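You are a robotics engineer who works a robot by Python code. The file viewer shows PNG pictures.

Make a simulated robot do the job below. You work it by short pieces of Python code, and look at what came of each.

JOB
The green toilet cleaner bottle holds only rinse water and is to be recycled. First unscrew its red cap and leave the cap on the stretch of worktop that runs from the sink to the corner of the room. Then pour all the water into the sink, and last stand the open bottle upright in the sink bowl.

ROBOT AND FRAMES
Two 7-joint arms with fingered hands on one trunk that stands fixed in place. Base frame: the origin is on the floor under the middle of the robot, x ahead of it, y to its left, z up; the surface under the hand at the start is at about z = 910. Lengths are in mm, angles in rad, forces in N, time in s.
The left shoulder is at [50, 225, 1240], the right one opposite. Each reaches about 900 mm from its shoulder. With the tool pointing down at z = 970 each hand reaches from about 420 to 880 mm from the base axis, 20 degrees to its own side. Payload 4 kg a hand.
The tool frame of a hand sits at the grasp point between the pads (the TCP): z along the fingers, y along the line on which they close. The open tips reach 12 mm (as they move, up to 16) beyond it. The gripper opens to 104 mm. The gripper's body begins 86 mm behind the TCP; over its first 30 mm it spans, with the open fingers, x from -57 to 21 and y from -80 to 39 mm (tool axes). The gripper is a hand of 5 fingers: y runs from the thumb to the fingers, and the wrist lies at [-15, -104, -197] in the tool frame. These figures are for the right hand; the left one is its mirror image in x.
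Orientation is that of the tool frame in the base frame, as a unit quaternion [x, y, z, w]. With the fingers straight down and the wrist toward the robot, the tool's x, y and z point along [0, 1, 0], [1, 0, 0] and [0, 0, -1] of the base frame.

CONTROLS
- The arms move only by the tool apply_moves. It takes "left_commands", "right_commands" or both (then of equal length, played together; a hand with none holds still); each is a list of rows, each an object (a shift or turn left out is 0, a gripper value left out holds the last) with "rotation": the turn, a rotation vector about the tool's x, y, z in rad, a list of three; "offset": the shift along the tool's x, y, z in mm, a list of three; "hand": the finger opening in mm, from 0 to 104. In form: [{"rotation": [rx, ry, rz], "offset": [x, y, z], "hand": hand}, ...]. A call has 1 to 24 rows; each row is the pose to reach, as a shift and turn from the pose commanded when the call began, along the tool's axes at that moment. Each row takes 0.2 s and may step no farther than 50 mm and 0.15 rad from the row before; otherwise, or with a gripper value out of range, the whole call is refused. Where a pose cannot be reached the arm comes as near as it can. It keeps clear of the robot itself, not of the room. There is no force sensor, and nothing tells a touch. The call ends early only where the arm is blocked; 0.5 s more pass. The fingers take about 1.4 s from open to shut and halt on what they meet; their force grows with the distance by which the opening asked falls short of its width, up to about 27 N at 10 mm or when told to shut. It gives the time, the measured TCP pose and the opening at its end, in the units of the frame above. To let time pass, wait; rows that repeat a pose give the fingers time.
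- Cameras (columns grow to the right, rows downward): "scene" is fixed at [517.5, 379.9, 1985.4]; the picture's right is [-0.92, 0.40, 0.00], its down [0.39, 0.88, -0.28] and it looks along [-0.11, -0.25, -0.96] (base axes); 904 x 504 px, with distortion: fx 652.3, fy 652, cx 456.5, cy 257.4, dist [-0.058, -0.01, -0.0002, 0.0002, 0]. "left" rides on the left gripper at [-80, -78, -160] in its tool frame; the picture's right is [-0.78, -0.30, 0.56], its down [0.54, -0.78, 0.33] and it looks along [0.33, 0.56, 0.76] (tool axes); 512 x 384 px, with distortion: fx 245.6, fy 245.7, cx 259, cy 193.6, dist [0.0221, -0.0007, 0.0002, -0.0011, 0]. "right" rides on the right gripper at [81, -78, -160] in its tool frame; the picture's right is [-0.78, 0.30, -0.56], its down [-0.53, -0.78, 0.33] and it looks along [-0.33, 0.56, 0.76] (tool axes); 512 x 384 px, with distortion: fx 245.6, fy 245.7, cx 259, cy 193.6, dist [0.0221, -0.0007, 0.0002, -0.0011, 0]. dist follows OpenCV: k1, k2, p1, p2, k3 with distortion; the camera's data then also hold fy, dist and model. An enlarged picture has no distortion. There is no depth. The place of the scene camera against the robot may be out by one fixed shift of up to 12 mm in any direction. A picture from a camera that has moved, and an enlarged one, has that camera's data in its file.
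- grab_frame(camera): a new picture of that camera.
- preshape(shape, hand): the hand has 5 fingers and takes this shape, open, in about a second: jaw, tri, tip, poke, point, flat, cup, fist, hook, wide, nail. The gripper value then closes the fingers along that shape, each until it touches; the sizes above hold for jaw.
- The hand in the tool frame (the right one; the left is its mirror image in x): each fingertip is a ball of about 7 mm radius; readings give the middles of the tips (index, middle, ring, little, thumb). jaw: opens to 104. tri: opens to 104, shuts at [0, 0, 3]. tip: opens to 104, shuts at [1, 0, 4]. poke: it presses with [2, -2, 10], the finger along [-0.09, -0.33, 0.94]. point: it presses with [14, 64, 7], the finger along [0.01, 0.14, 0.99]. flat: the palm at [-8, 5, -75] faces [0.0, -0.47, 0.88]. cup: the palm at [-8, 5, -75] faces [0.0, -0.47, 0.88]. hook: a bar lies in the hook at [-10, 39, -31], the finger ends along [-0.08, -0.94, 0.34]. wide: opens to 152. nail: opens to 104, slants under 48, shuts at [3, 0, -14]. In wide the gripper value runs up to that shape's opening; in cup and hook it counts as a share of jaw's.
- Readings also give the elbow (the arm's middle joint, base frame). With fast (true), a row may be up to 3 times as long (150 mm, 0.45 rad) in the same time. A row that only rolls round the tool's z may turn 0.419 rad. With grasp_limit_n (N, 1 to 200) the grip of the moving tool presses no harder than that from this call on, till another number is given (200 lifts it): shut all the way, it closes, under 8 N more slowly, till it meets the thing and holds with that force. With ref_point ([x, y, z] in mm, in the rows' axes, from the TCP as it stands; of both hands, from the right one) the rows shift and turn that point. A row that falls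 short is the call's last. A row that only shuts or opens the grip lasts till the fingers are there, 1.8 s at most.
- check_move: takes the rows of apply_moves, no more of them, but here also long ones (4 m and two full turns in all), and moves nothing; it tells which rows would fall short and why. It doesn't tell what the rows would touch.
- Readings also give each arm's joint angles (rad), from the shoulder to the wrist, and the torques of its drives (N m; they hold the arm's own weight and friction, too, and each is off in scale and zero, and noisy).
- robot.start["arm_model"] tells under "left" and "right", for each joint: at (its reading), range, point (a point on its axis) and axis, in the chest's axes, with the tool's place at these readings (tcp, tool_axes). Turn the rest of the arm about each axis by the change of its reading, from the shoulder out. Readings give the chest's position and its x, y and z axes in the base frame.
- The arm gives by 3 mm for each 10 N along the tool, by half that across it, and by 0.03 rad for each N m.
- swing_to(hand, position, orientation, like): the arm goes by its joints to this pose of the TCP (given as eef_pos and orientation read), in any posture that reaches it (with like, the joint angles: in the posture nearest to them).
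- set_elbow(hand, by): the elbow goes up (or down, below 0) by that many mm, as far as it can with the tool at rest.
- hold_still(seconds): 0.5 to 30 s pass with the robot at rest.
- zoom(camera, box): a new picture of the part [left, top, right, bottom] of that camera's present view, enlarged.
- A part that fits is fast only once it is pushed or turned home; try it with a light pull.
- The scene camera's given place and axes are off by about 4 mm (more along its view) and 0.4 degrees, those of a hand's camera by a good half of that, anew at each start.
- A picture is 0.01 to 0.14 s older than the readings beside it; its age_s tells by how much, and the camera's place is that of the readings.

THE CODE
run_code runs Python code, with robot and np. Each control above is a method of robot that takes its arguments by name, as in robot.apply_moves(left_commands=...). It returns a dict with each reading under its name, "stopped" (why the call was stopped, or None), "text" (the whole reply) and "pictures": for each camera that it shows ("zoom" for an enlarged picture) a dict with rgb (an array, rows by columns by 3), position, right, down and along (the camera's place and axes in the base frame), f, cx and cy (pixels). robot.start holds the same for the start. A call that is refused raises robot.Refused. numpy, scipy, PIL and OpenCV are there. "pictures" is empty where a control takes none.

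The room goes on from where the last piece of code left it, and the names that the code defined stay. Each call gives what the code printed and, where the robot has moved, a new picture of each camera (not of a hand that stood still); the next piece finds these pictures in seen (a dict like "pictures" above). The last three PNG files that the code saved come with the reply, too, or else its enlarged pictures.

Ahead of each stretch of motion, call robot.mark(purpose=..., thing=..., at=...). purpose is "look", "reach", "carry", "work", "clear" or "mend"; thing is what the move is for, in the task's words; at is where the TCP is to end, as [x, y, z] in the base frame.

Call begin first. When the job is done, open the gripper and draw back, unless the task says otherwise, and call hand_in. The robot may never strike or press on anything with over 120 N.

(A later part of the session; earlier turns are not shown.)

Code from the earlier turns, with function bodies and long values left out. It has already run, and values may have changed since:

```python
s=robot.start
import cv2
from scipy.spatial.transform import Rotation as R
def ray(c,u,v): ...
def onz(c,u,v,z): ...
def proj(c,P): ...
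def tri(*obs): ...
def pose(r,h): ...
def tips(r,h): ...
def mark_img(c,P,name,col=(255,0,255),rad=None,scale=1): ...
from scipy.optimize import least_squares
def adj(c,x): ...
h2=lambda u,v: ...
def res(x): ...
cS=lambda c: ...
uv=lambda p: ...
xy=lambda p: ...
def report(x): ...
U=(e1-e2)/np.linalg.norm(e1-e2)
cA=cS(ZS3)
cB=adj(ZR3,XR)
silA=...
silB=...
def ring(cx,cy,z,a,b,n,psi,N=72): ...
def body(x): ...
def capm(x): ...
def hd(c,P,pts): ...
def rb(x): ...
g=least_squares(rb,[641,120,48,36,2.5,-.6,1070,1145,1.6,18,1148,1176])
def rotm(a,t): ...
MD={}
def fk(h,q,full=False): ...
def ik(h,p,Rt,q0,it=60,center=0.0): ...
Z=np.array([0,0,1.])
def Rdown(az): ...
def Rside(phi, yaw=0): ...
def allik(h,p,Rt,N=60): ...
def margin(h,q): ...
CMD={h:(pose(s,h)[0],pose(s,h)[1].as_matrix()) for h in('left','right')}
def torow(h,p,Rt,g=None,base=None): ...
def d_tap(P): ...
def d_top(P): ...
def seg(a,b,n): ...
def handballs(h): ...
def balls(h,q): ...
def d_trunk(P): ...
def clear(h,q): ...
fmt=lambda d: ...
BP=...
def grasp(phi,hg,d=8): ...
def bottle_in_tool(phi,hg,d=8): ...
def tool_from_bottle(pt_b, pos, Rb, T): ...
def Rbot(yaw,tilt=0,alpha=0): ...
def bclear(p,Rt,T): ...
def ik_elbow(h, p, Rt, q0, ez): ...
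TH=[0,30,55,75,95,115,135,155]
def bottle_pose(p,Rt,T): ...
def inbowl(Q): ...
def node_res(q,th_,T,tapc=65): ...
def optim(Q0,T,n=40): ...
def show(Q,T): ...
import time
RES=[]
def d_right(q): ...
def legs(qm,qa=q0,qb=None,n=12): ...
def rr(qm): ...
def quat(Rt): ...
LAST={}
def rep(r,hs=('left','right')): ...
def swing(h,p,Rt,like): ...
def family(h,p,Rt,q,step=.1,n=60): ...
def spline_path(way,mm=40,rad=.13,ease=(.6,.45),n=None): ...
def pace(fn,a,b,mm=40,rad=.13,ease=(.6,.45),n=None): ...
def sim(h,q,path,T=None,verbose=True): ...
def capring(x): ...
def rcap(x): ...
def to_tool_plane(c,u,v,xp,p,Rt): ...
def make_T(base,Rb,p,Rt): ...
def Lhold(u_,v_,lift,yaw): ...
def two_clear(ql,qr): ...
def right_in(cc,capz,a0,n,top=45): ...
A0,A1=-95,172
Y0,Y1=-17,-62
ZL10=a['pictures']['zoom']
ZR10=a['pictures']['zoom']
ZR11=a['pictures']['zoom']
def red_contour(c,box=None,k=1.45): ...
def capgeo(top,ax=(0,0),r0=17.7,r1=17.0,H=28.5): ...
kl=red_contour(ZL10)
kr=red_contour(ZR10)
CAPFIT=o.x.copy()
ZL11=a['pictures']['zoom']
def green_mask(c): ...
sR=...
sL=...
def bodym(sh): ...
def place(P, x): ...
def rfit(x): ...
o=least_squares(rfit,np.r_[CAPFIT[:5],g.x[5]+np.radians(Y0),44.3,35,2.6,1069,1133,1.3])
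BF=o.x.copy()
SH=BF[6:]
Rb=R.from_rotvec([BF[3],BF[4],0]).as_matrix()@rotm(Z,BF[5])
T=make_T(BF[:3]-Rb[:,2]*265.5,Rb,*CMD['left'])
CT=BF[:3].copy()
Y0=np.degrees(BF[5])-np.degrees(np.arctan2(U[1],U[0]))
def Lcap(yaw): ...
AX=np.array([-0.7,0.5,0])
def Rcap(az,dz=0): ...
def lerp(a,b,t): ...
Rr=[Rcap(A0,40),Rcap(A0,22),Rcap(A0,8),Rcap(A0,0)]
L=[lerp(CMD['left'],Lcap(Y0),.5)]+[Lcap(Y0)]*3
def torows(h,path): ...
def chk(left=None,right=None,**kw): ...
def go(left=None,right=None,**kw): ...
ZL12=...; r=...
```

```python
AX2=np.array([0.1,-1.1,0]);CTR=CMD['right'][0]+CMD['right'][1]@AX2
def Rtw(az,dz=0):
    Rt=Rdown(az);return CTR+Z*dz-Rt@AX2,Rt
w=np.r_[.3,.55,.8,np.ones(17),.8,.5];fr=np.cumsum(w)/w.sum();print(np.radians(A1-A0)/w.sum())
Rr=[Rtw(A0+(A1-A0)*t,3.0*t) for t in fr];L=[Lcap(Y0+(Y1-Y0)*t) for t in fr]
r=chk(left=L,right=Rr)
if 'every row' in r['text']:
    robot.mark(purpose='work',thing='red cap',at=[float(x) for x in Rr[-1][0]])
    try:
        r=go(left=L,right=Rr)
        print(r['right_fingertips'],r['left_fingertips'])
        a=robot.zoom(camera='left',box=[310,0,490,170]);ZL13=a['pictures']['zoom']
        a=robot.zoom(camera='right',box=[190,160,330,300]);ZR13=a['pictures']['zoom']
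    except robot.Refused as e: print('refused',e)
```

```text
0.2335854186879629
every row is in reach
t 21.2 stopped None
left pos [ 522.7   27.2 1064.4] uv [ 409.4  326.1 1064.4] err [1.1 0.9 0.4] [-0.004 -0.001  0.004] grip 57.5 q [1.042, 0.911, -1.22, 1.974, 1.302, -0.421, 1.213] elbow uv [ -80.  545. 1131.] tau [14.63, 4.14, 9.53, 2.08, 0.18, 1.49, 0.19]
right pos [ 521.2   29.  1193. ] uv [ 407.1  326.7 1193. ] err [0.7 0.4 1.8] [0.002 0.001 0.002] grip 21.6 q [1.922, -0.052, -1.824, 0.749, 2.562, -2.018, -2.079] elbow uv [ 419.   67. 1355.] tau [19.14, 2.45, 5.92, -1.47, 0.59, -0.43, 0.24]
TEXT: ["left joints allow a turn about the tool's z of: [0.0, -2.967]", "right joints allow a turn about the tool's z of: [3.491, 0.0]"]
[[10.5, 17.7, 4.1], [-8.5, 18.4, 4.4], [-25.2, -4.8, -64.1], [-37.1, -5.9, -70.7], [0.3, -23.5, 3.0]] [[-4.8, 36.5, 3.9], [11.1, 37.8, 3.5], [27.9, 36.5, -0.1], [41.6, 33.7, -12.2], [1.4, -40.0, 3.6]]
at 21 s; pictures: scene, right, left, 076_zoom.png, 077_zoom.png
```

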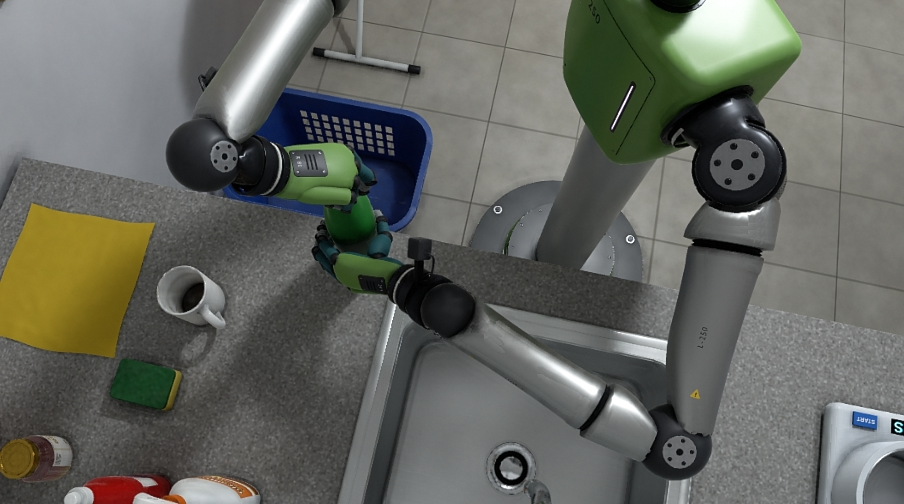

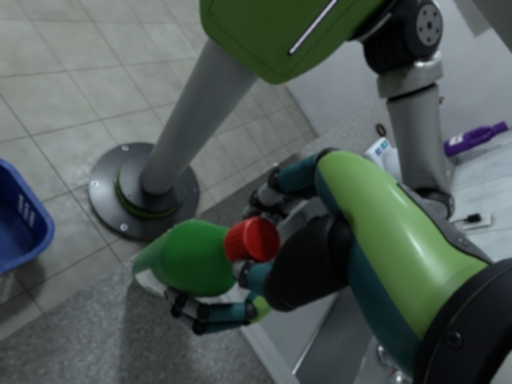

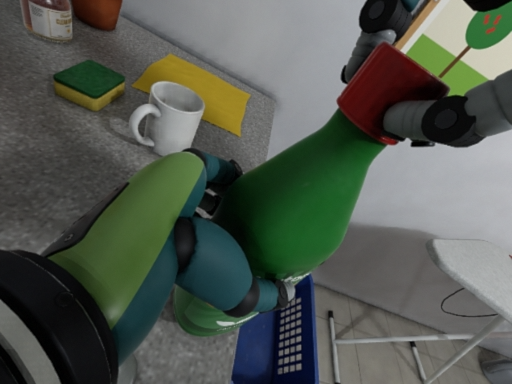

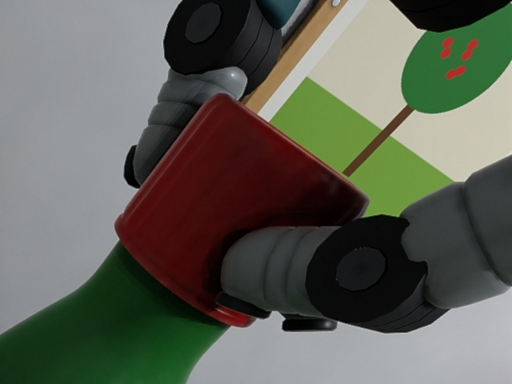

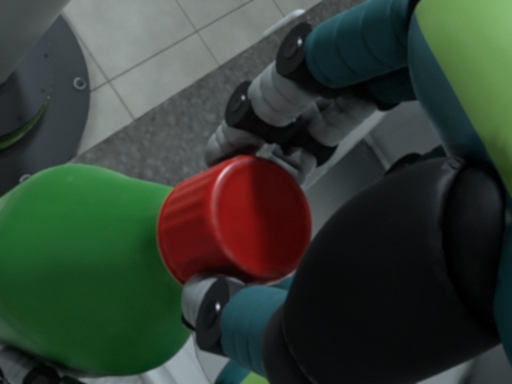

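```python
def cap_rise(c_ref,c_now,r_ref,r_now):
    pass
def cap_in_left(c,r_):
    # cap height along the bottle axis, measured in the left camera only (camera fixed to the hand)
    k=red_contour(c);H=cv2.convexHull(k.astype(np.float32))[:,0]
    return k[k[:,1].argmin()],k[k[:,0].argmin()],k[k[:,1].argmax()],k[k[:,0].argmax()]
print(cap_in_left(ZL12,None),cap_in_left(ZL13,None))
rpre=LAST['r']
r=go(right=[Rtw(A1,5.5),Rtw(A1,8.0)])
a=robot.zoom(camera='left',box=[310,0,490,170]);ZL14=a['pictures']['zoom']
a=robot.zoom(camera='right',box=[190,160,330,300]);ZR14=a['pictures']['zoom']
print(cap_in_left(ZL14,None));rep(r,('left',))
```

```text
(array([205., 113.]), array([107., 238.]), array([225., 333.]), array([350., 212.])) (array([218.,  94.]), array([116., 223.]), array([238., 326.]), array([360., 203.]))
t 21.9 stopped None
right pos [ 519.8   27.3 1196.6] uv [ 407.   324.5 1196.6] err [-0.7 -1.3  0.4] [ 0.  0. -0.] grip 21.6 q [1.941, -0.056, -1.855, 0.745, 2.595, -2.016, -2.087] elbow uv [ 416.   68. 1362.] tau [19.76, 2.33, 5.84, -1.92, 0.54, -0.53, 0.17]
TEXT: ["right joints allow a turn about the tool's z of: [3.491, 0.0]"]
(array([241.,  70.]), array([132., 206.]), array([260., 311.]), array([388., 180.]))
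t 21.9 stopped None
left pos [ 522.6   27.2 1064.2] uv [ 409.3  326.  1064.2] err [1.  0.9 0.2] [-0.004 -0.001  0.004] grip 57.5 q [1.042, 0.911, -1.22, 1.974, 1.3, -0.421, 1.215] elbow uv [ -80.  545. 1131.] tau [14.84, 4.64, 8.92, 1.86, 0.2, 1.65, 0.15]
at 22 s; pictures: scene, right, 080_zoom.png, 081_zoom.png
```

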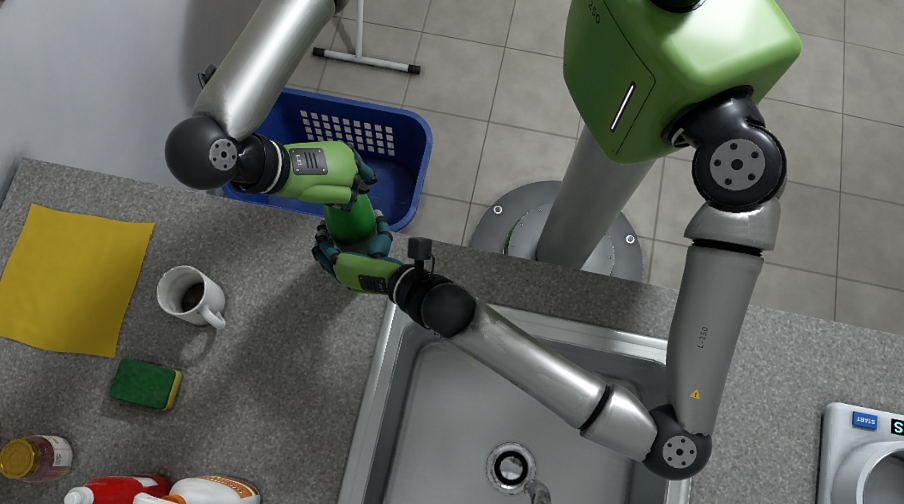

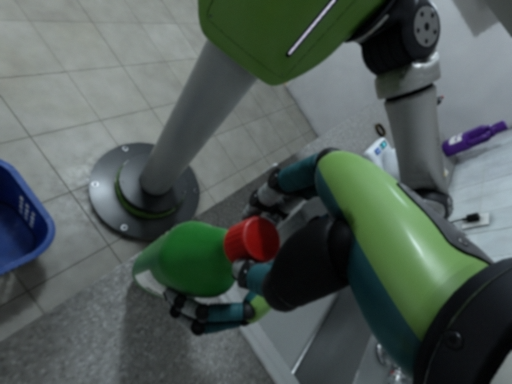

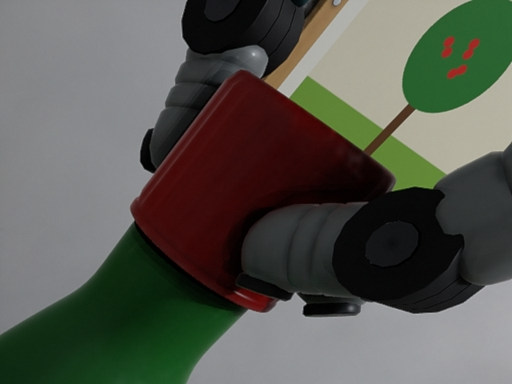

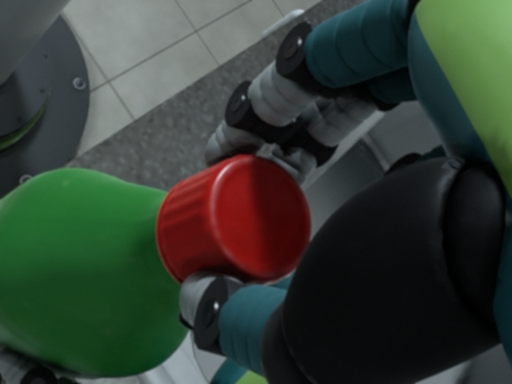

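```python
D=[([0.377,2.135,0.248,1.717,1.84,-1.571,0.668],[3.51,13.38,6.06,-4.64,-0.29,0.61,0.06],0),
([0.848,2.272,-0.194,2.37,1.857,-0.712,1.297],[-0.76,7.56,5.07,-7.0,-0.21,0.81,-0.01],0),
([0.552,0.927,-0.621,2.379,0.187,-1.302,2.271],[10.79,7.5,5.88,2.63,-0.63,0.49,0.01],0),
([0.637,0.553,-0.808,1.972,-0.134,-1.262,2.293],[13.83,4.33,6.05,4.17,-0.82,0.41,0.15],0),
([0.595,0.532,-0.918,2.285,-0.094,-1.344,2.206],[12.26,3.2,5.87,4.8,-0.95,1.0,0.15],1),
([0.604,0.534,-0.915,2.29,-0.075,-1.363,2.194],[12.4,3.3,5.62,4.76,-0.89,0.9,0.11],1),
([1.042,0.911,-1.22,1.974,1.302,-0.421,1.213],[14.63,4.14,9.53,2.08,0.18,1.49,0.19],1),
([1.042,0.911,-1.22,1.974,1.3,-0.421,1.215],[14.84,4.64,8.92,1.86,0.2,1.65,0.15],1)]
def gcol(q,P,upto):
    p,Rt,pts,axs=fk('left',q,True);t=np.einsum('ij,ij->i',axs,np.cross((P-pts)/1000,[0,0,9.81]));t[upto:]=0;return t
def regress(q,load):
    p,Rt,pts,axs=fk('left',np.array(q),True);b0,Rb_=bottle_pose(p,Rt,T)
    return np.stack([gcol(q,pts[3],3),gcol(q,pts[5],4),gcol(q,p+Rt@[15,-30,-110],7),load*gcol(q,b0+Rb_@[0,0,70],7)],1)
wj=np.array([1,1,1,1.5,5,5,5.])
A=np.vstack([regress(q,l)*wj[:,None] for q,t,l in D]);b=np.concatenate([np.array(t)*wj for q,t,l in D])
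x=np.linalg.lstsq(A,b,rcond=None)[0];print('masses',x,np.std(A@x-b))
qL=np.array(LAST['r']['left_joint angles']);qR=np.array(LAST['r']['right_joint angles'])
chk(right=[Rtw(A1,20),Rtw(A1,30),Rtw(A1,40)])
chk(right=[Rtw(A1,16),Rtw(A1-4,26),Rtw(A1-10,36),Rtw(A1-18,42)])
MOUTH=[0,0,262]
Q,cst=optim(RES[0],T,150);print(cst);show(Q,T)
```

```text
masses [3.231 1.09  0.901 0.215] 0.7411261006055482
right hand would fall short: row 3 (row 3: joint 5, 6 at its end (1 is at the shoulder); short by 9.0 mm and 0.0 rad; no clear posture reaches the last pose from here; it does with the tool turned by [-0.035, -0.262, 0.0] rad about the base axes)
every row is in reach
16.212797905709582
[ 0.33  1.54 -0.79  2.14 -0.05 -0.05  2.61] tilt 0 al -2 mouth [ 237.  487. 1148.] wr [  30.  521. 1095.] el [-276.  509. 1219.] [64, 85, 170, 295, 170, 33]
[ 0.18  1.53 -0.82  2.12 -0.12 -0.44  2.28] tilt 30 al -48 mouth [ 221.  507. 1027.] wr [   6.  511. 1047.] el [-278.  507. 1215.] [92, 95, 125, 283, 172, 40]
[ 0.09  1.48 -0.79  2.12 -0.23 -0.79  2.  ] tilt 55 al -48 mouth [208. 523. 957.] wr [   4.  493. 1022.] el [-277.  505. 1195.] [107, 92, 95, 270, 126, 34]
[ 0.01  1.37 -0.74  2.14 -0.36 -1.08  1.71] tilt 75 al -47 mouth [202. 523. 912.] wr [  15.  464. 1002.] el [-275.  498. 1158.] [106, 40, 62, 242, 97, 34]
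[-0.01  1.31 -0.64  2.21 -0.55 -1.2   1.38] tilt 94 al -53 mouth [216. 519. 932.] wr [  34.  445. 1022.] el [-272.  493. 1137.] [63, 34, 70, 224, 61, 30]
[-0.02  1.3  -0.57  2.2  -0.75 -1.05  1.1 ] tilt 115 al -64 mouth [224. 524. 941.] wr [  41.  456. 1034.] el [-272.  493. 1135.] [72, 35, 86, 235, 53, 82]
[-0.04  1.27 -0.53  2.14 -0.96 -0.86  0.91] tilt 134 al -76 mouth [219. 541. 921.] wr [  42.  473. 1025.] el [-272.  489. 1127.] [89, 41, 85, 252, 63, 81]
[-0.05  1.24 -0.5   2.09 -1.17 -0.73  0.72] tilt 154 al -91 mouth [213. 570. 912.] wr [  43.  484. 1015.] el [-272.  485. 1115.] [91, 71, 84, 260, 81, 87]
at 22 s; pictures: scene
```

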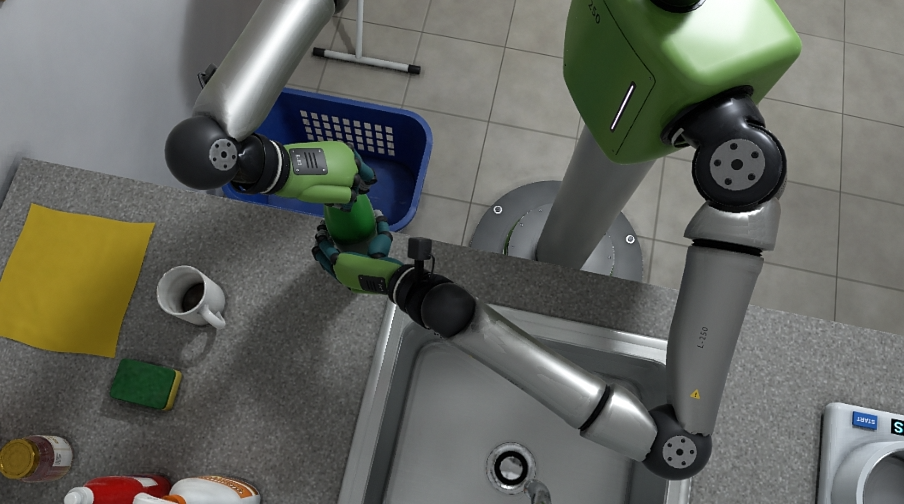

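```python
from scipy.sparse import lil_matrix
def nullv(q):
    pp,RR,pts,axs=fk('left',q,True);J=np.vstack([np.cross(axs,pp-pts).T/300,axs.T])
    return np.array([(-1)**i*np.linalg.det(np.delete(J,i,1)) for i in range(7)])
def node2(q,th_,kind):
    p,Rt,pts,_=fk('left',q,True);b0,Rb=bottle_pose(p,Rt,T);ax=uv(Rb[:,2]);m=uv(b0+Rb@MOUTH)
    P,r=balls('left',q);Q=uv(P);QB=uv(b0+BP@Rb.T);hg=lambda x:np.maximum(x,0)
    tilt=np.degrees(np.arccos(np.clip(ax[2],-1,1)));land=m+ax*np.array([1,1,0])*70
    return np.r_[(ax[:2]*80 if th_==0 else [(tilt-th_)/1.0,0]),
      hg(70-(d_tap(Q)-r))/6,hg(42-(d_top(Q)-r))/6,hg(70-(d_trunk(P)-r)[:26])/10,hg(70-d_tap(QB))/7,hg(35-d_top(QB))/6,
      hg(100-inbowl(m))/6*(kind>=1),hg(70-inbowl(land))/6*(th_>=50),hg(m[2]-945)/50*(th_>=90),hg(900-m[2])/15,
      hg(945-b0[2])/5*(th_==0),hg(q[5]+.5)*10*(kind>=1),
      hg(.33-np.minimum(q-MD['left']['rng'][:,0],MD['left']['rng'][:,1]-q))*15]
def optim2(qfix,Q0,THS,KINDS,n=100):
    N=len(THS);w=np.array([2,2,2,2,1.3,1.3,.6])
    def rr(x):
        Q=x.reshape(N,7);A=np.vstack([qfix,Q]);dq=np.diff(A,axis=0);nl=[]
        for k in range(N):
            nv=nullv((A[k]+A[k+1])/2);nl.append(nv@dq[k]/np.linalg.norm(nv)*12)
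        return np.r_[np.concatenate([node2(q,t,kd) for q,t,kd in zip(Q,THS,KINDS)]),(dq*w).ravel()*2,(np.diff(A,2,axis=0)*w).ravel()*3,nl]
    L_=len(node2(Q0[0],0,0));Sp=lil_matrix((N*L_+7*N+7*(N-1)+N,N*7))
    for k in range(N):
        Sp[k*L_:(k+1)*L_,k*7:k*7+7]=1;Sp[N*L_+7*N+7*(N-1)+k,max(0,k-1)*7:k*7+7]=1
        for j in range(7):
            Sp[N*L_+k*7+j,[max(0,k-1)*7+j,k*7+j]]=1
            if k<N-1: Sp[N*L_+7*N+k*7+j,[max(0,k-1)*7+j,k*7+j,k*7+7+j]]=1
    o=least_squares(rr,Q0.ravel(),jac_sparsity=Sp,max_nfev=n);return o.x.reshape(N,7),o.cost
THS=[0,0]+TH;KINDS=[0,0]+[1]*len(TH);OUT=[]
for seedQ in(Q,RES[1]):
    Q0=np.vstack([qL+(seedQ[0]-qL)/3,qL+(seedQ[0]-qL)*2/3,seedQ])
    t0=time.time();Qn,cst=optim2(qL,Q0,THS,KINDS,120);print(cst,time.time()-t0);show(Qn,T);OUT.append(Qn)
```

```text
27.13649296312302 10.297795295715332
[ 0.87  1.22 -1.03  2.1   0.98 -0.4   1.62] tilt 0 al 166 mouth [ 344.  443. 1211.] wr [ 141.  494. 1155.] el [-186.  539. 1159.] [75, 123, 187, 283, 267, 34]
[ 0.67  1.46 -0.91  2.2   0.69 -0.31  1.99] tilt 0 al 176 mouth [ 278.  487. 1212.] wr [  70.  505. 1157.] el [-257.  519. 1206.] [74, 130, 218, 283, 188, 36]
[ 0.57  1.66 -0.88  2.28  0.41 -0.18  2.33] tilt 0 al 2 mouth [ 233.  487. 1220.] wr [  24.  502. 1166.] el [-293.  498. 1261.] [67, 152, 225, 278, 154, 58]
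[ 0.4   1.65 -0.95  2.22  0.31 -0.46  2.03] tilt 29 al -35 mouth [ 214.  504. 1061.] wr [   1.  506. 1098.] el [-289.  500. 1256.] [68, 87, 165, 283, 144, 74]
[ 0.33  1.56 -0.97  2.19  0.21 -0.81  1.76] tilt 55 al -37 mouth [197. 512. 958.] wr [   7.  491. 1059.] el [-279.  507. 1224.] [99, 112, 125, 269, 168, 34]
[ 0.33  1.44 -0.98  2.19  0.06 -1.13  1.53] tilt 75 al -40 mouth [190. 519. 905.] wr [  27.  469. 1038.] el [-266.  510. 1186.] [108, 63, 96, 248, 136, 58]
[ 0.38  1.35 -0.99  2.21 -0.14 -1.34  1.22] tilt 94 al -47 mouth [199. 525. 901.] wr [  53.  450. 1042.] el [-250.  513. 1157.] [78, 41, 91, 231, 78, 33]
[ 0.45  1.29 -1.01  2.24 -0.36 -1.37  0.88] tilt 114 al -57 mouth [214. 526. 919.] wr [  73.  435. 1056.] el [-235.  516. 1143.] [81, 37, 101, 221, 64, 82]
[ 0.51  1.31 -1.05  2.2  -0.56 -1.11  0.61] tilt 135 al -78 mouth [216. 541. 918.] wr [  74.  452. 1055.] el [-235.  519. 1151.] [96, 40, 104, 237, 68, 84]
[ 0.55  1.35 -1.07  2.16 -0.77 -0.91  0.44] tilt 154 al -100 mouth [215. 581. 938.] wr [  71.  475. 1060.] el [-239.  520. 1164.] [75, 81, 118, 258, 96, 87]
21.626868641842233 20.33791470527649
[ 0.92  1.25 -1.03  2.11  0.92 -0.44  1.75] tilt 0 al 2 mouth [ 340.  465. 1230.] wr [ 134.  500. 1175.] el [-194.  540. 1172.] [70, 142, 200, 287, 251, 53]
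[ 0.74  1.5  -0.95  2.23  0.5  -0.42  2.26] tilt 0 al -134 mouth [ 273.  513. 1227.] wr [  65.  501. 1171.] el [-263.  517. 1217.] [69, 148, 230, 279, 169, 50]
[ 0.66  1.65 -1.02  2.34  0.06 -0.37  2.7 ] tilt 0 al 12 mouth [ 229.  500. 1207.] wr [  21.  481. 1153.] el [-293.  498. 1256.] [67, 146, 207, 259, 143, 52]
[ 0.5   1.64 -1.14  2.23 -0.1  -0.64  2.42] tilt 29 al -37 mouth [ 204.  531. 1058.] wr [  -8.  492. 1077.] el [-290.  500. 1249.] [69, 110, 141, 270, 130, 72]
[ 0.44  1.58 -1.18  2.19 -0.13 -0.98  2.14] tilt 54 al -33 mouth [177. 560. 969.] wr [ -14.  486. 1039.] el [-283.  505. 1230.] [97, 89, 104, 264, 141, 45]
[ 0.43  1.51 -1.19  2.19 -0.13 -1.29  1.86] tilt 75 al -30 mouth [158. 573. 921.] wr [  -1.  470. 1025.] el [-274.  509. 1208.] [104, 74, 84, 247, 139, 38]
[ 0.45  1.48 -1.18  2.21 -0.14 -1.53  1.54] tilt 94 al -29 mouth [130. 582. 897.] wr [  10.  458. 1028.] el [-268.  511. 1197.] [87, 54, 81, 236, 140, 34]
[ 0.46  1.53 -1.18  2.18 -0.18 -1.65  1.26] tilt 114 al -27 mouth [ 76. 631. 898.] wr [   2.  481. 1035.] el [-275.  509. 1213.] [69, 64, 99, 259, 127, 49]
[ 0.47  1.58 -1.18  2.14 -0.25 -1.68  0.95] tilt 135 al -31 mouth [ 15. 664. 899.] wr [ -11.  501. 1039.] el [-282.  505. 1228.] [69, 73, 113, 279, 133, 51]
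[ 0.45  1.61 -1.19  2.12 -0.33 -1.68  0.56] tilt 154 al -55 mouth [-51. 679. 904.] wr [ -24.  510. 1037.] el [-286.  503. 1238.] [73, 90, 117, 289, 146, 62]
at 22 s; pictures: none, as the robot has not moved
```

```python
def bpose(u_,v_,zb,yaw): return tool_from_bottle([0,0,0],xy([u_,v_,zb]),Rbot(yaw),T)
for way in([bpose(345,450,950,-30),bpose(245,560,950,-15)],[bpose(350,440,950,-22),bpose(250,555,950,-8)],[bpose(345,450,945,-38),bpose(235,555,945,-22)]):
    pa=spline_path([CMD['left']]+way,mm=45,rad=.14);qq=sim('left',qL,pa,T,True)
_n2=node2
def node2b(q,th_,kind):
    el=fk('left',q,True)[2][3]
    return np.r_[_n2(q,th_,kind),max(0,q[5]+.65)*10*(kind>=1),max(0,q[1]-1.3)*10]
node2=node2b
pa=spline_path([CMD['left'],bpose(345,450,950,-30),bpose(245,560,950,-15)],mm=45,rad=.14);qs=sim('left',qL,pa,T,False)
Qn,cst=optim2(qs,Q[1:]+(qs-Q[0])*np.linspace(.7,0,7)[:,None],TH[1:],[1]*7,150);print(cst);show(Qn,T)
```

```text
[ 1.01  0.94 -1.19  2.01  1.13 -0.44  1.4 ] 0 [ 405.  339. 1067.] el [ -93.  545. 1129.] [78, 111, 164, 261, 381, 23]
[ 0.93  0.99 -1.1   2.08  0.89 -0.5   1.65] 0 [ 395.  365. 1071.] el [-115.  542. 1124.] [85, 116, 155, 260, 355, 27]
[ 0.85  1.04 -1.    2.13  0.72 -0.57  1.83] 0 [ 380.  393. 1076.] el [-139.  539. 1121.] [94, 120, 149, 255, 325, 32]
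[ 0.76  1.11 -0.91  2.18  0.59 -0.62  1.98] 0 [ 361.  427. 1079.] el [-166.  535. 1125.] [100, 124, 153, 253, 290, 35]
[ 0.68  1.19 -0.84  2.21  0.49 -0.64  2.11] 0 [ 338.  462. 1080.] el [-195.  531. 1137.] [102, 124, 165, 255, 250, 36]
[ 0.6   1.3  -0.78  2.23  0.42 -0.62  2.23] 0 [ 311.  495. 1080.] el [-224.  525. 1158.] [97, 126, 186, 261, 210, 36]
[ 0.51  1.42 -0.73  2.24  0.35 -0.56  2.37] 0 [ 282.  526. 1080.] el [-253.  518. 1189.] [76, 133, 210, 271, 170, 36]
[ 0.44  1.52 -0.7   2.23  0.27 -0.51  2.51] 0 [ 260.  548. 1080.] el [-271.  512. 1217.] [52, 140, 217, 280, 140, 38]
[ 0.41  1.58 -0.7   2.22  0.19 -0.46  2.61] 0 [ 246.  561. 1080.] el [-279.  507. 1237.] [35, 146, 221, 287, 122, 44]
worst {'tap': 35, 'hand_top': 111, 'arm_top': 149, 'trunk': 253, 'btap': 122, 'btop': 23}
[ 1.01  0.92 -1.18  2.02  1.09 -0.45  1.44] 0 [ 408.  333. 1066.] el [ -87.  544. 1126.] [78, 111, 163, 259, 388, 22]
[ 0.92  0.94 -1.09  2.09  0.81 -0.54  1.71] 0 [ 403.  348. 1070.] el [-101.  539. 1113.] [91, 115, 147, 251, 373, 26]
[ 0.83  0.95 -0.99  2.15  0.61 -0.65  1.89] 0 [ 395.  367. 1074.] el [-115.  534. 1102.] [103, 118, 133, 240, 353, 29]
[ 0.76  0.98 -0.91  2.21  0.47 -0.76  2.04] 0 [ 382.  390. 1077.] el [-130.  530. 1097.] [112, 121, 125, 231, 329, 33]
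[ 0.69  1.02 -0.85  2.26  0.37 -0.84  2.15] 0 [ 364.  419. 1079.] el [-150.  527. 1098.] [120, 124, 126, 224, 298, 35]
[ 0.63  1.1  -0.79  2.29  0.3  -0.89  2.26] 0 [ 342.  454. 1080.] el [-176.  526. 1109.] [125, 124, 136, 225, 259, 36]
[ 0.56  1.2  -0.74  2.31  0.27 -0.87  2.35] 0 [ 315.  488. 1080.] el [-207.  524. 1130.] [125, 126, 158, 232, 217, 36]
[ 0.48  1.33 -0.69  2.31  0.24 -0.81  2.46] 0 [ 286.  519. 1080.] el [-239.  520. 1162.] [96, 134, 190, 243, 176, 36]
[ 0.42  1.44 -0.66  2.3   0.2  -0.74  2.56] 0 [ 264.  542. 1080.] el [-260.  515. 1193.] [68, 141, 207, 255, 146, 36]
[ 0.38  1.51 -0.65  2.29  0.17 -0.69  2.64] 0 [ 251.  556. 1080.] el [-271.  512. 1214.] [51, 147, 210, 263, 128, 41]
worst {'tap': 51, 'hand_top': 111, 'arm_top': 125, 'trunk': 224, 'btap': 128, 'btop': 22}
[ 1.02  0.96 -1.19  2.01  1.18 -0.43  1.35] 0 [ 401.  348. 1067.] el [ -99.  546. 1133.] [76, 111, 166, 264, 372, 22]
[ 0.95  1.05 -1.11  2.06  1.   -0.44  1.56] 0 [ 384.  387. 1071.] el [-132.  544. 1137.] [79, 115, 165, 271, 333, 27]
[ 0.87  1.14 -1.03  2.1   0.86 -0.46  1.72] 0 [ 362.  426. 1074.] el [-166.  541. 1143.] [80, 119, 171, 273, 292, 30]
[ 0.78  1.24 -0.95  2.13  0.75 -0.45  1.86] 0 [ 338.  462. 1075.] el [-198.  535. 1155.] [79, 119, 183, 278, 250, 31]
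[ 0.68  1.34 -0.88  2.15  0.65 -0.41  2.  ] 0 [ 309.  495. 1075.] el [-230.  527. 1175.] [75, 120, 201, 285, 208, 31]
[ 0.57  1.46 -0.81  2.17  0.51 -0.36  2.19] 0 [ 277.  525. 1075.] el [-259.  517. 1204.] [56, 128, 218, 292, 165, 31]
[ 0.49  1.57 -0.78  2.17  0.34 -0.3   2.41] 0 [ 252.  544. 1075.] el [-277.  508. 1233.] [39, 136, 222, 299, 134, 36]
[ 0.47  1.63 -0.81  2.17  0.18 -0.26  2.6 ] 0 [ 236.  556. 1075.] el [-286.  502. 1253.] [24, 143, 225, 304, 115, 47]
worst {'tap': 24, 'hand_top': 111, 'arm_top': 165, 'trunk': 264, 'btap': 115, 'btop': 22}
worst {'tap': 35, 'hand_top': 111, 'arm_top': 149, 'trunk': 253, 'btap': 122, 'btop': 23}
8.668138580604701
[ 0.29  1.45 -0.84  2.13  0.1  -1.01  2.4 ] tilt 29 al -8 mouth [ 216.  618. 1030.] wr [  37.  501. 1058.] el [-267.  510. 1188.] [76, 86, 128, 278, 131, 44]
[ 0.27  1.38 -0.91  2.12 -0.01 -1.36  2.13] tilt 54 al -14 mouth [190. 620. 958.] wr [  37.  481. 1024.] el [-261.  509. 1165.] [104, 70, 89, 260, 134, 34]
[ 0.29  1.34 -0.97  2.15 -0.11 -1.51  1.8 ] tilt 75 al -21 mouth [183. 586. 914.] wr [  41.  457. 1013.] el [-255.  509. 1152.] [107, 68, 67, 236, 144, 55]
[ 0.37  1.33 -1.01  2.2  -0.21 -1.51  1.35] tilt 95 al -37 mouth [190. 553. 904.] wr [  52.  445. 1031.] el [-248.  512. 1151.] [69, 41, 79, 226, 103, 35]
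[ 0.49  1.29 -1.04  2.24 -0.35 -1.39  0.89] tilt 114 al -57 mouth [214. 526. 919.] wr [  75.  434. 1057.] el [-233.  518. 1145.] [81, 38, 101, 220, 66, 82]
[ 0.57  1.29 -1.09  2.21 -0.49 -1.15  0.55] tilt 135 al -78 mouth [216. 540. 919.] wr [  82.  448. 1062.] el [-228.  522. 1150.] [97, 41, 109, 235, 69, 85]
[ 0.63  1.31 -1.11  2.16 -0.64 -1.03  0.28] tilt 154 al -99 mouth [212. 591. 941.] wr [  88.  468. 1069.] el [-226.  525. 1157.] [70, 82, 122, 254, 92, 91]
at 22 s; pictures: none, as the robot has not moved
```

```python
rN=LAST['r'];pR,qR_=pose(rN,'right');RRm=qR_.as_matrix()
kr=red_contour(ZR14);kl=red_contour(ZL14)
def vis(c,k,P,thr=.8):
    return k
o=least_squares(lambda x:np.r_[hd(ZR14,capgeo(x[:3],(0,0),18.1,16.9,27.5),cv2.convexHull(kr.astype(np.float32))[:,0]),hd(ZL14,capgeo(x[:3],(0,0),18.1,16.9,27.5),cv2.convexHull(kl.astype(np.float32))[:,0])],CT+Z*8,loss='soft_l1',f_scale=.3)
print('cap top',o.x,'in tool (meas)',RRm.T@(o.x-pR),'(cmd)',CMD['right'][1].T@(o.x-CMD['right'][0]))
PC=xy([497,392,925.0]);AE=72
p_up=Rtw(A1-18,42)[0]
def fn(t):
    sxy=np.clip(t/.8,0,1);sxy=sxy*sxy*(3-2*sxy)
    sz=np.interp(t,[0,.12,.25,.4,1],[0,-.005,.03,.17,1])
    p=p_up+(PC+Z*22-p_up)*np.array([sxy,sxy,sz])
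    return p,Rdown(A1-18+(AE-A1+18)*np.sin(min(1,t/.85)*np.pi/2))
Rr=[Rtw(A1,16),Rtw(A1-4,26),Rtw(A1-10,36),Rtw(A1-18,42)]+pace(fn,0,1,42,.145,(1,.55))+[(PC+Z*9,Rdown(AE)),(PC+Z*2.5,Rdown(AE)),(PC,Rdown(AE))]
Lc=spline_path([CMD['left'],bpose(365,410,938,-32),bpose(283,520,945,-8)],mm=36,rad=.12,ease=(.6,.4))
L=[CMD['left']]*3+Lc;L=L+[L[-1]]*(len(Rr)-len(L));print(len(Rr),len(Lc))
ql=qL.copy();qr=qR.copy()
for a_,b_ in zip(L,Rr):
    ql=ik('left',*a_,ql)[0];qr,ep,er=ik('right',*b_,qr);b0,Rb_=bottle_pose(*a_,T)
    Pr,rr_=balls('right',qr);dB=(np.linalg.norm(Pr[:,None]-(b0+BP@Rb_.T)[None],axis=2)-rr_[:,None]).min()
    print(uv(b_[0]).round(),round(ep),qr.round(2),'| mouth',uv(b0+Rb_@MOUTH).round(),two_clear(ql,qr)[0],int(dB),list(fmt(clear('left',ql)).values()))
r=chk(left=L,right=Rr)
```

```text
cap top [ 521.859   28.328 1208.369] in tool (meas) [ -1.305  -1.895 -11.769] (cmd) [  0.035  -1.42  -12.152]
21 10
[ 407.  326. 1204.] 4 [ 2.   -0.08 -2.    0.73  2.72 -1.99 -2.15] | mouth [ 408.  325. 1196.] 34 24 [72, 108, 169, 258]
[ 407.  326. 1214.] 0 [ 2.02 -0.07 -2.    0.73  2.75 -1.98 -2.08] | mouth [ 408.  325. 1196.] 37 29 [72, 108, 169, 258]
[ 407.  326. 1224.] 0 [ 2.04 -0.04 -2.    0.76  2.79 -1.94 -1.98] | mouth [ 408.  325. 1196.] 39 33 [72, 108, 169, 258]
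[ 407.  326. 1230.] 0 [ 2.06  0.   -2.    0.81  2.82 -1.85 -1.86] | mouth [ 405.  333. 1196.] 47 36 [77, 109, 163, 260]
[ 408.  327. 1231.] 0 [ 2.08  0.05 -2.01  0.88  2.84 -1.75 -1.75] | mouth [ 399.  349. 1197.] 60 31 [89, 109, 150, 256]
[ 411.  329. 1231.] 0 [ 2.09  0.09 -2.    0.93  2.84 -1.66 -1.63] | mouth [ 389.  368. 1198.] 77 26 [98, 110, 138, 247]
[ 416.  333. 1229.] 0 [ 2.1   0.13 -2.01  0.98  2.84 -1.56 -1.53] | mouth [ 378.  388. 1199.] 98 20 [107, 111, 131, 240]
[ 423.  338. 1224.] 0 [ 2.11  0.16 -2.03  1.02  2.84 -1.46 -1.43] | mouth [ 365.  411. 1200.] 114 23 [116, 112, 128, 233]
[ 431.  344. 1216.] 0 [ 2.11  0.18 -2.06  1.06  2.84 -1.36 -1.34] | mouth [ 348.  436. 1201.] 134 45 [122, 114, 132, 229]
[ 441.  351. 1199.] 0 [ 2.11  0.2  -2.1   1.11  2.84 -1.24 -1.25] | mouth [ 328.  464. 1203.] 136 79 [125, 116, 142, 228]
[ 452.  359. 1181.] 0 [ 2.11  0.21 -2.14  1.14  2.83 -1.12 -1.16] | mouth [ 307.  491. 1205.] 145 111 [128, 121, 157, 230]
[ 465.  369. 1152.] 0 [ 2.09  0.21 -2.19  1.17  2.82 -0.99 -1.08] | mouth [ 292.  509. 1206.] 152 125 [110, 127, 170, 233]
[ 479.  379. 1117.] 0 [ 2.06  0.19 -2.25  1.19  2.81 -0.86 -1.  ] | mouth [ 283.  520. 1207.] 162 137 [98, 130, 179, 236]
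[ 490.  387. 1079.] 0 [ 2.02  0.18 -2.3   1.19  2.8  -0.74 -0.93] | mouth [ 283.  520. 1207.] 168 140 [98, 130, 179, 236]
[ 496.  392. 1040.] 0 [ 1.97  0.16 -2.33  1.19  2.79 -0.65 -0.9 ] | mouth [ 283.  520. 1207.] 172 148 [98, 130, 179, 236]
[ 497.  392. 1000.] 0 [ 1.9   0.15 -2.35  1.19  2.78 -0.58 -0.91] | mouth [ 283.  520. 1207.] 177 147 [98, 130, 179, 236]
[497. 392. 969.] 0 [ 1.84  0.14 -2.35  1.17  2.77 -0.55 -0.94] | mouth [ 283.  520. 1207.] 184 148 [98, 130, 179, 236]
[497. 392. 947.] 0 [ 1.8   0.14 -2.35  1.15  2.77 -0.53 -0.96] | mouth [ 283.  520. 1207.] 188 147 [98, 130, 179, 236]
[497. 392. 934.] 0 [ 1.77  0.14 -2.35  1.14  2.76 -0.52 -0.97] | mouth [ 283.  520. 1207.] 190 149 [98, 130, 179, 236]
[497. 392. 928.] 0 [ 1.76  0.13 -2.35  1.13  2.76 -0.51 -0.98] | mouth [ 283.  520. 1207.] 192 149 [98, 130, 179, 236]
[497. 392. 925.] 0 [ 1.75  0.13 -2.35  1.13  2.76 -0.51 -0.98] | mouth [ 283.  520. 1207.] 193 148 [98, 130, 179, 236]
every row is in reach
at 22 s; pictures: scene
```

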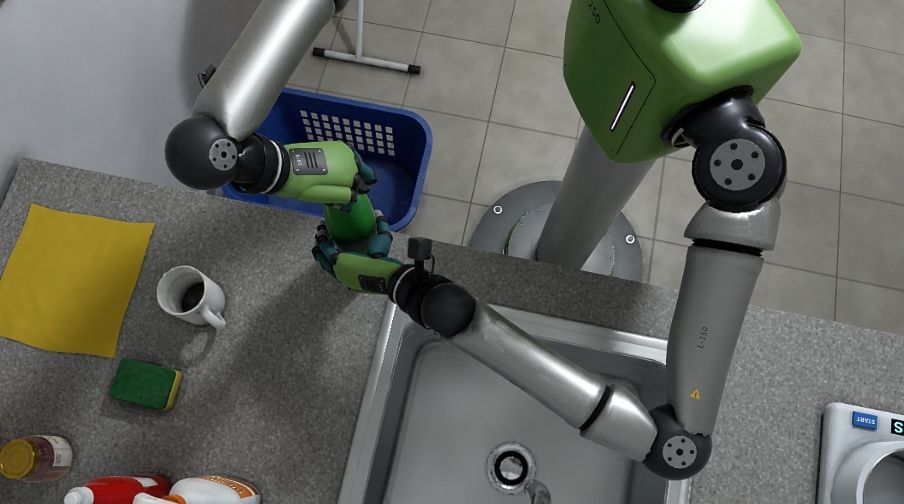

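```python
L=[CMD['left']]*4+Lc;L=L+[L[-1]]*(len(Rr)-len(L))
r=chk(left=L,right=Rr)
if 'every row' in r['text']:
    robot.mark(purpose='carry',thing='red cap',at=[float(x) for x in PC])
    r=go(left=L,right=Rr)
    print(r['right_fingertips'],r['left_fingertips'])
    a=robot.zoom(camera='right',box=[190,160,330,300]);ZR15=a['pictures']['zoom']
    a=robot.zoom(camera='left',box=[310,0,490,170]);ZL15=a['pictures']['zoom']
```

```text
every row is in reach
t 26.5 stopped None
left pos [ 534.7  259.5 1073.3] uv [ 284.1  522.1 1073.3] err [ 1.1  0.6 -1.4] [-0.002 -0.005 -0.003] grip 57.5 q [0.414, 1.286, -0.634, 2.323, 0.188, -0.885, 2.47] elbow uv [-237.  518. 1146.] tau [8.91, 11.43, 8.15, 1.97, -0.9, 0.63, 0.2]
right pos [632.3  30.  925. ] uv [496.9 392.1 925. ] err [0.  0.1 0. ] [-0.003  0.005  0.001] grip 22.1 q [1.58, 0.246, -1.974, 1.124, 2.169, -0.656, -0.668] elbow uv [ 492.   -7. 1235.] tau [20.4, 0.17, 7.83, -0.24, 0.24, 0.54, 0.25]
TEXT: ["left joints allow a turn about the tool's z of: [0.873, -1.571]", "right joints allow a turn about the tool's z of: [0.349, -0.698]"]
[[8.5, 18.3, 4.4], [-9.1, 18.2, 3.5], [-25.2, -4.8, -64.1], [-37.1, -5.9, -70.7], [0.3, -23.5, 3.0]] [[-4.8, 36.5, 3.9], [11.1, 37.8, 3.5], [27.9, 36.5, -0.1], [41.6, 33.7, -12.2], [0.1, -40.7, 3.4]]
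at 27 s; pictures: scene, right, left, 090_zoom.png, 091_zoom.png
```

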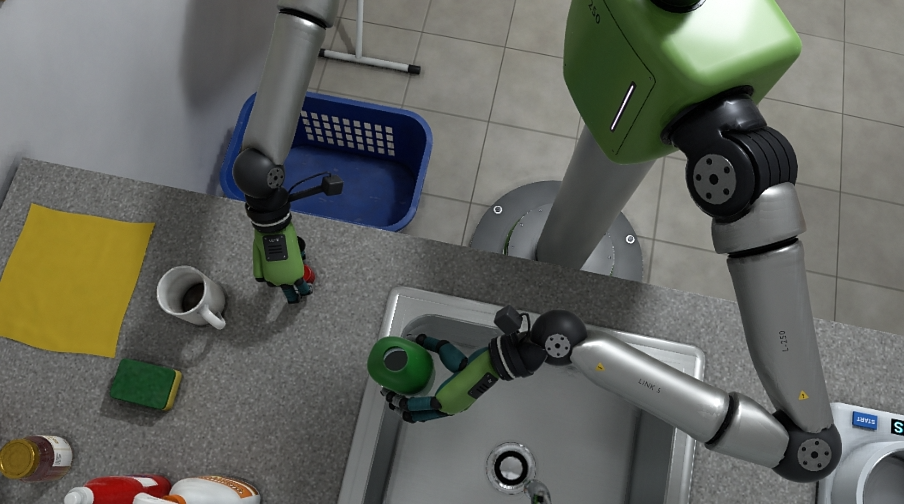

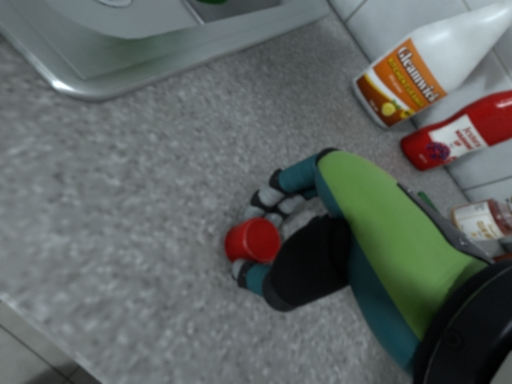

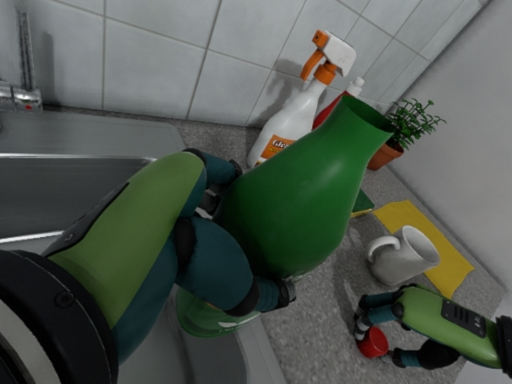

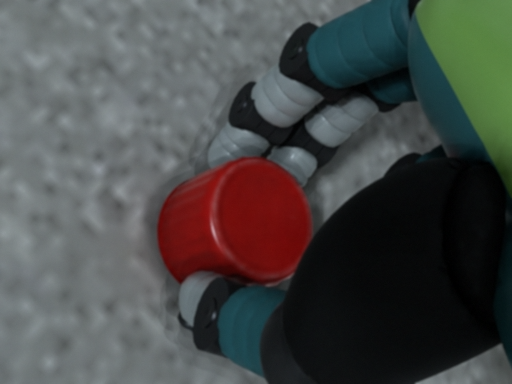

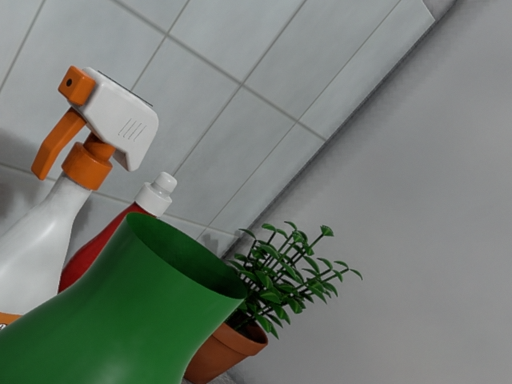

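```python
def handcam(h,p,Rt):
    c0=s['pictures'][h];p0,q0_=pose(s,h);M=Rt@q0_.as_matrix().T;c=dict(c0)
    c['position']=p+M@(c0['position']-p0)
    for k in('right','down','along'): c[k]=M@c0[k]
    return c
for az in(72,85,100):
    print(az,proj(handcam('right',xy([497,370,1085]),Rdown(az)),xy([[200,560,910],[215,560,740],[200,650,1100]])).round().tolist())
PRET=xy([500,350,1090]);RRET=Rdown(88)
Rr=[(PC,Rdown(AE),56),(PC+Z*14,Rdown(AE),62),(PC+Z*44,Rdown(AE),70)]
Rr+=[(w_[0],w_[1],80) for w_ in spline_path([(PC+Z*44,Rdown(AE)),(xy([498,380,1030]),Rdown(79)),(PRET,RRET)],mm=42,ease=(1,.5))]
r=chk(right=Rr)
if 'every row' in r['text']:
    robot.mark(purpose='clear',thing='red cap',at=[float(x) for x in PRET])
    r=go(right=Rr)
    a=robot.zoom(camera='scene',box=[330,310,480,430]);ZS8=a['pictures']['zoom']
    a=robot.zoom(camera='left',box=[160,40,460,345]);ZL16=a['pictures']['zoom']
```

```text
72 [[136.0, 46.0], [127.0, 115.0], [223.0, -91.0]]
85 [[186.0, 63.0], [165.0, 122.0], [281.0, -38.0]]
100 [[231.0, 87.0], [201.0, 137.0], [331.0, 15.0]]
every row is in reach
t 29.4 stopped None
right pos [ 610.3   -4.8 1091.5] uv [ 499.3  351.  1091.5] err [0.  1.2 1.5] [ 0.002 -0.004  0.001] grip 81.0 q [1.78, 0.37, -1.798, 1.201, 2.29, -1.047, -0.883] elbow uv [ 504.  -54. 1306.] tau [19.77, 0.49, 8.72, -0.67, 0.6, 0.28, 0.24]
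TEXT: ["right joints allow a turn about the tool's z of: [3.491, -1.047]"]
at 29 s; pictures: scene, right, 095_zoom.png, 096_zoom.png
```

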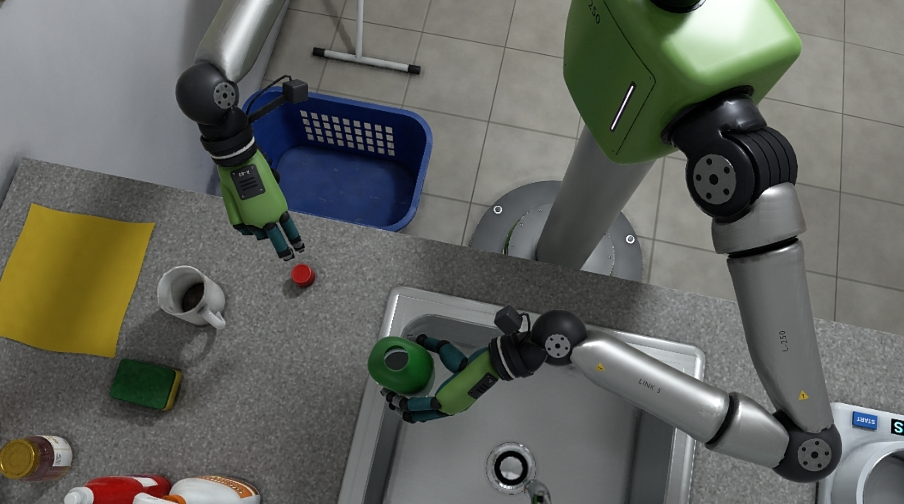

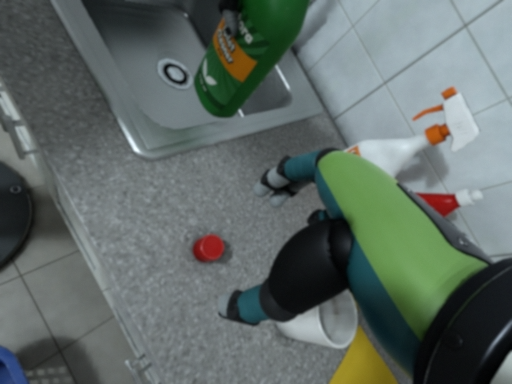

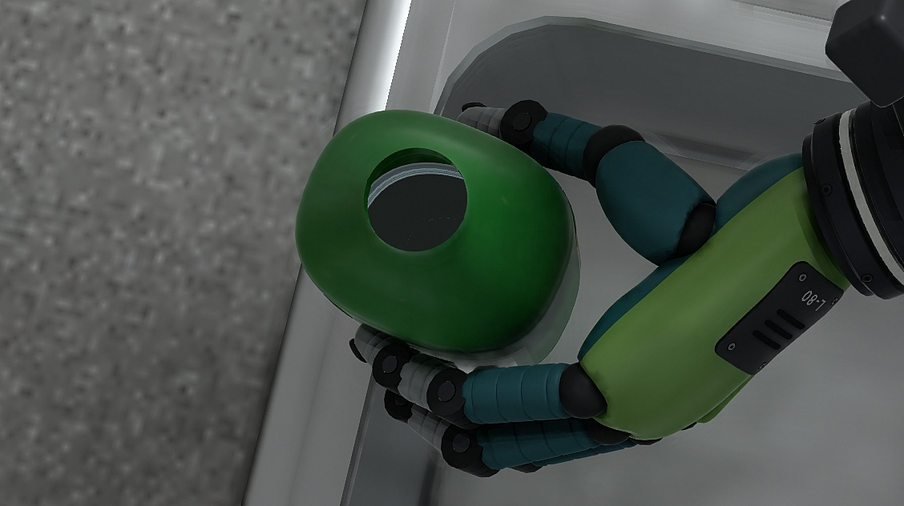

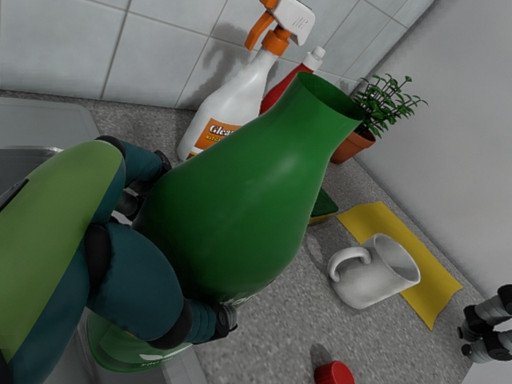

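```python
rN=robot.grab_frame(camera='right');RC6=rN['pictures']['right']
a=robot.zoom(camera='right',box=[160,0,320,120]);ZR16=a['pictures']['zoom']
b0,Rb_=bottle_pose(*CMD['left'],T)
pm_,e=tri((cS(ZS8),416,200),(ZL16,331,97));print('mouth',uv(pm_),e,'in bottle frame',Rb_.T@(pm_-b0),'radius',51*np.linalg.norm(pm_-ZS8['position'])/ZS8['f'])
Bw=b0+bodym(SH)@Rb_.T;Mw=b0+ring(0,0,243,15,15,2,0)@Rb_.T
mark_img(cS(ZS8),np.vstack([Bw[:216],Mw]),'a.png');mark_img(ZL16,np.vstack([Bw[::2],Mw]),'b.png',scale=2);mark_img(ZR16,Bw[:360],'c.png',scale=2)
```

```text
mouth [ 282.912  521.54  1188.689] [1.1, 1.1] in bottle frame [ -0.302   1.513 243.689] radius 15.073038278411804
at 29 s; pictures: a.png, b.png, c.png
```

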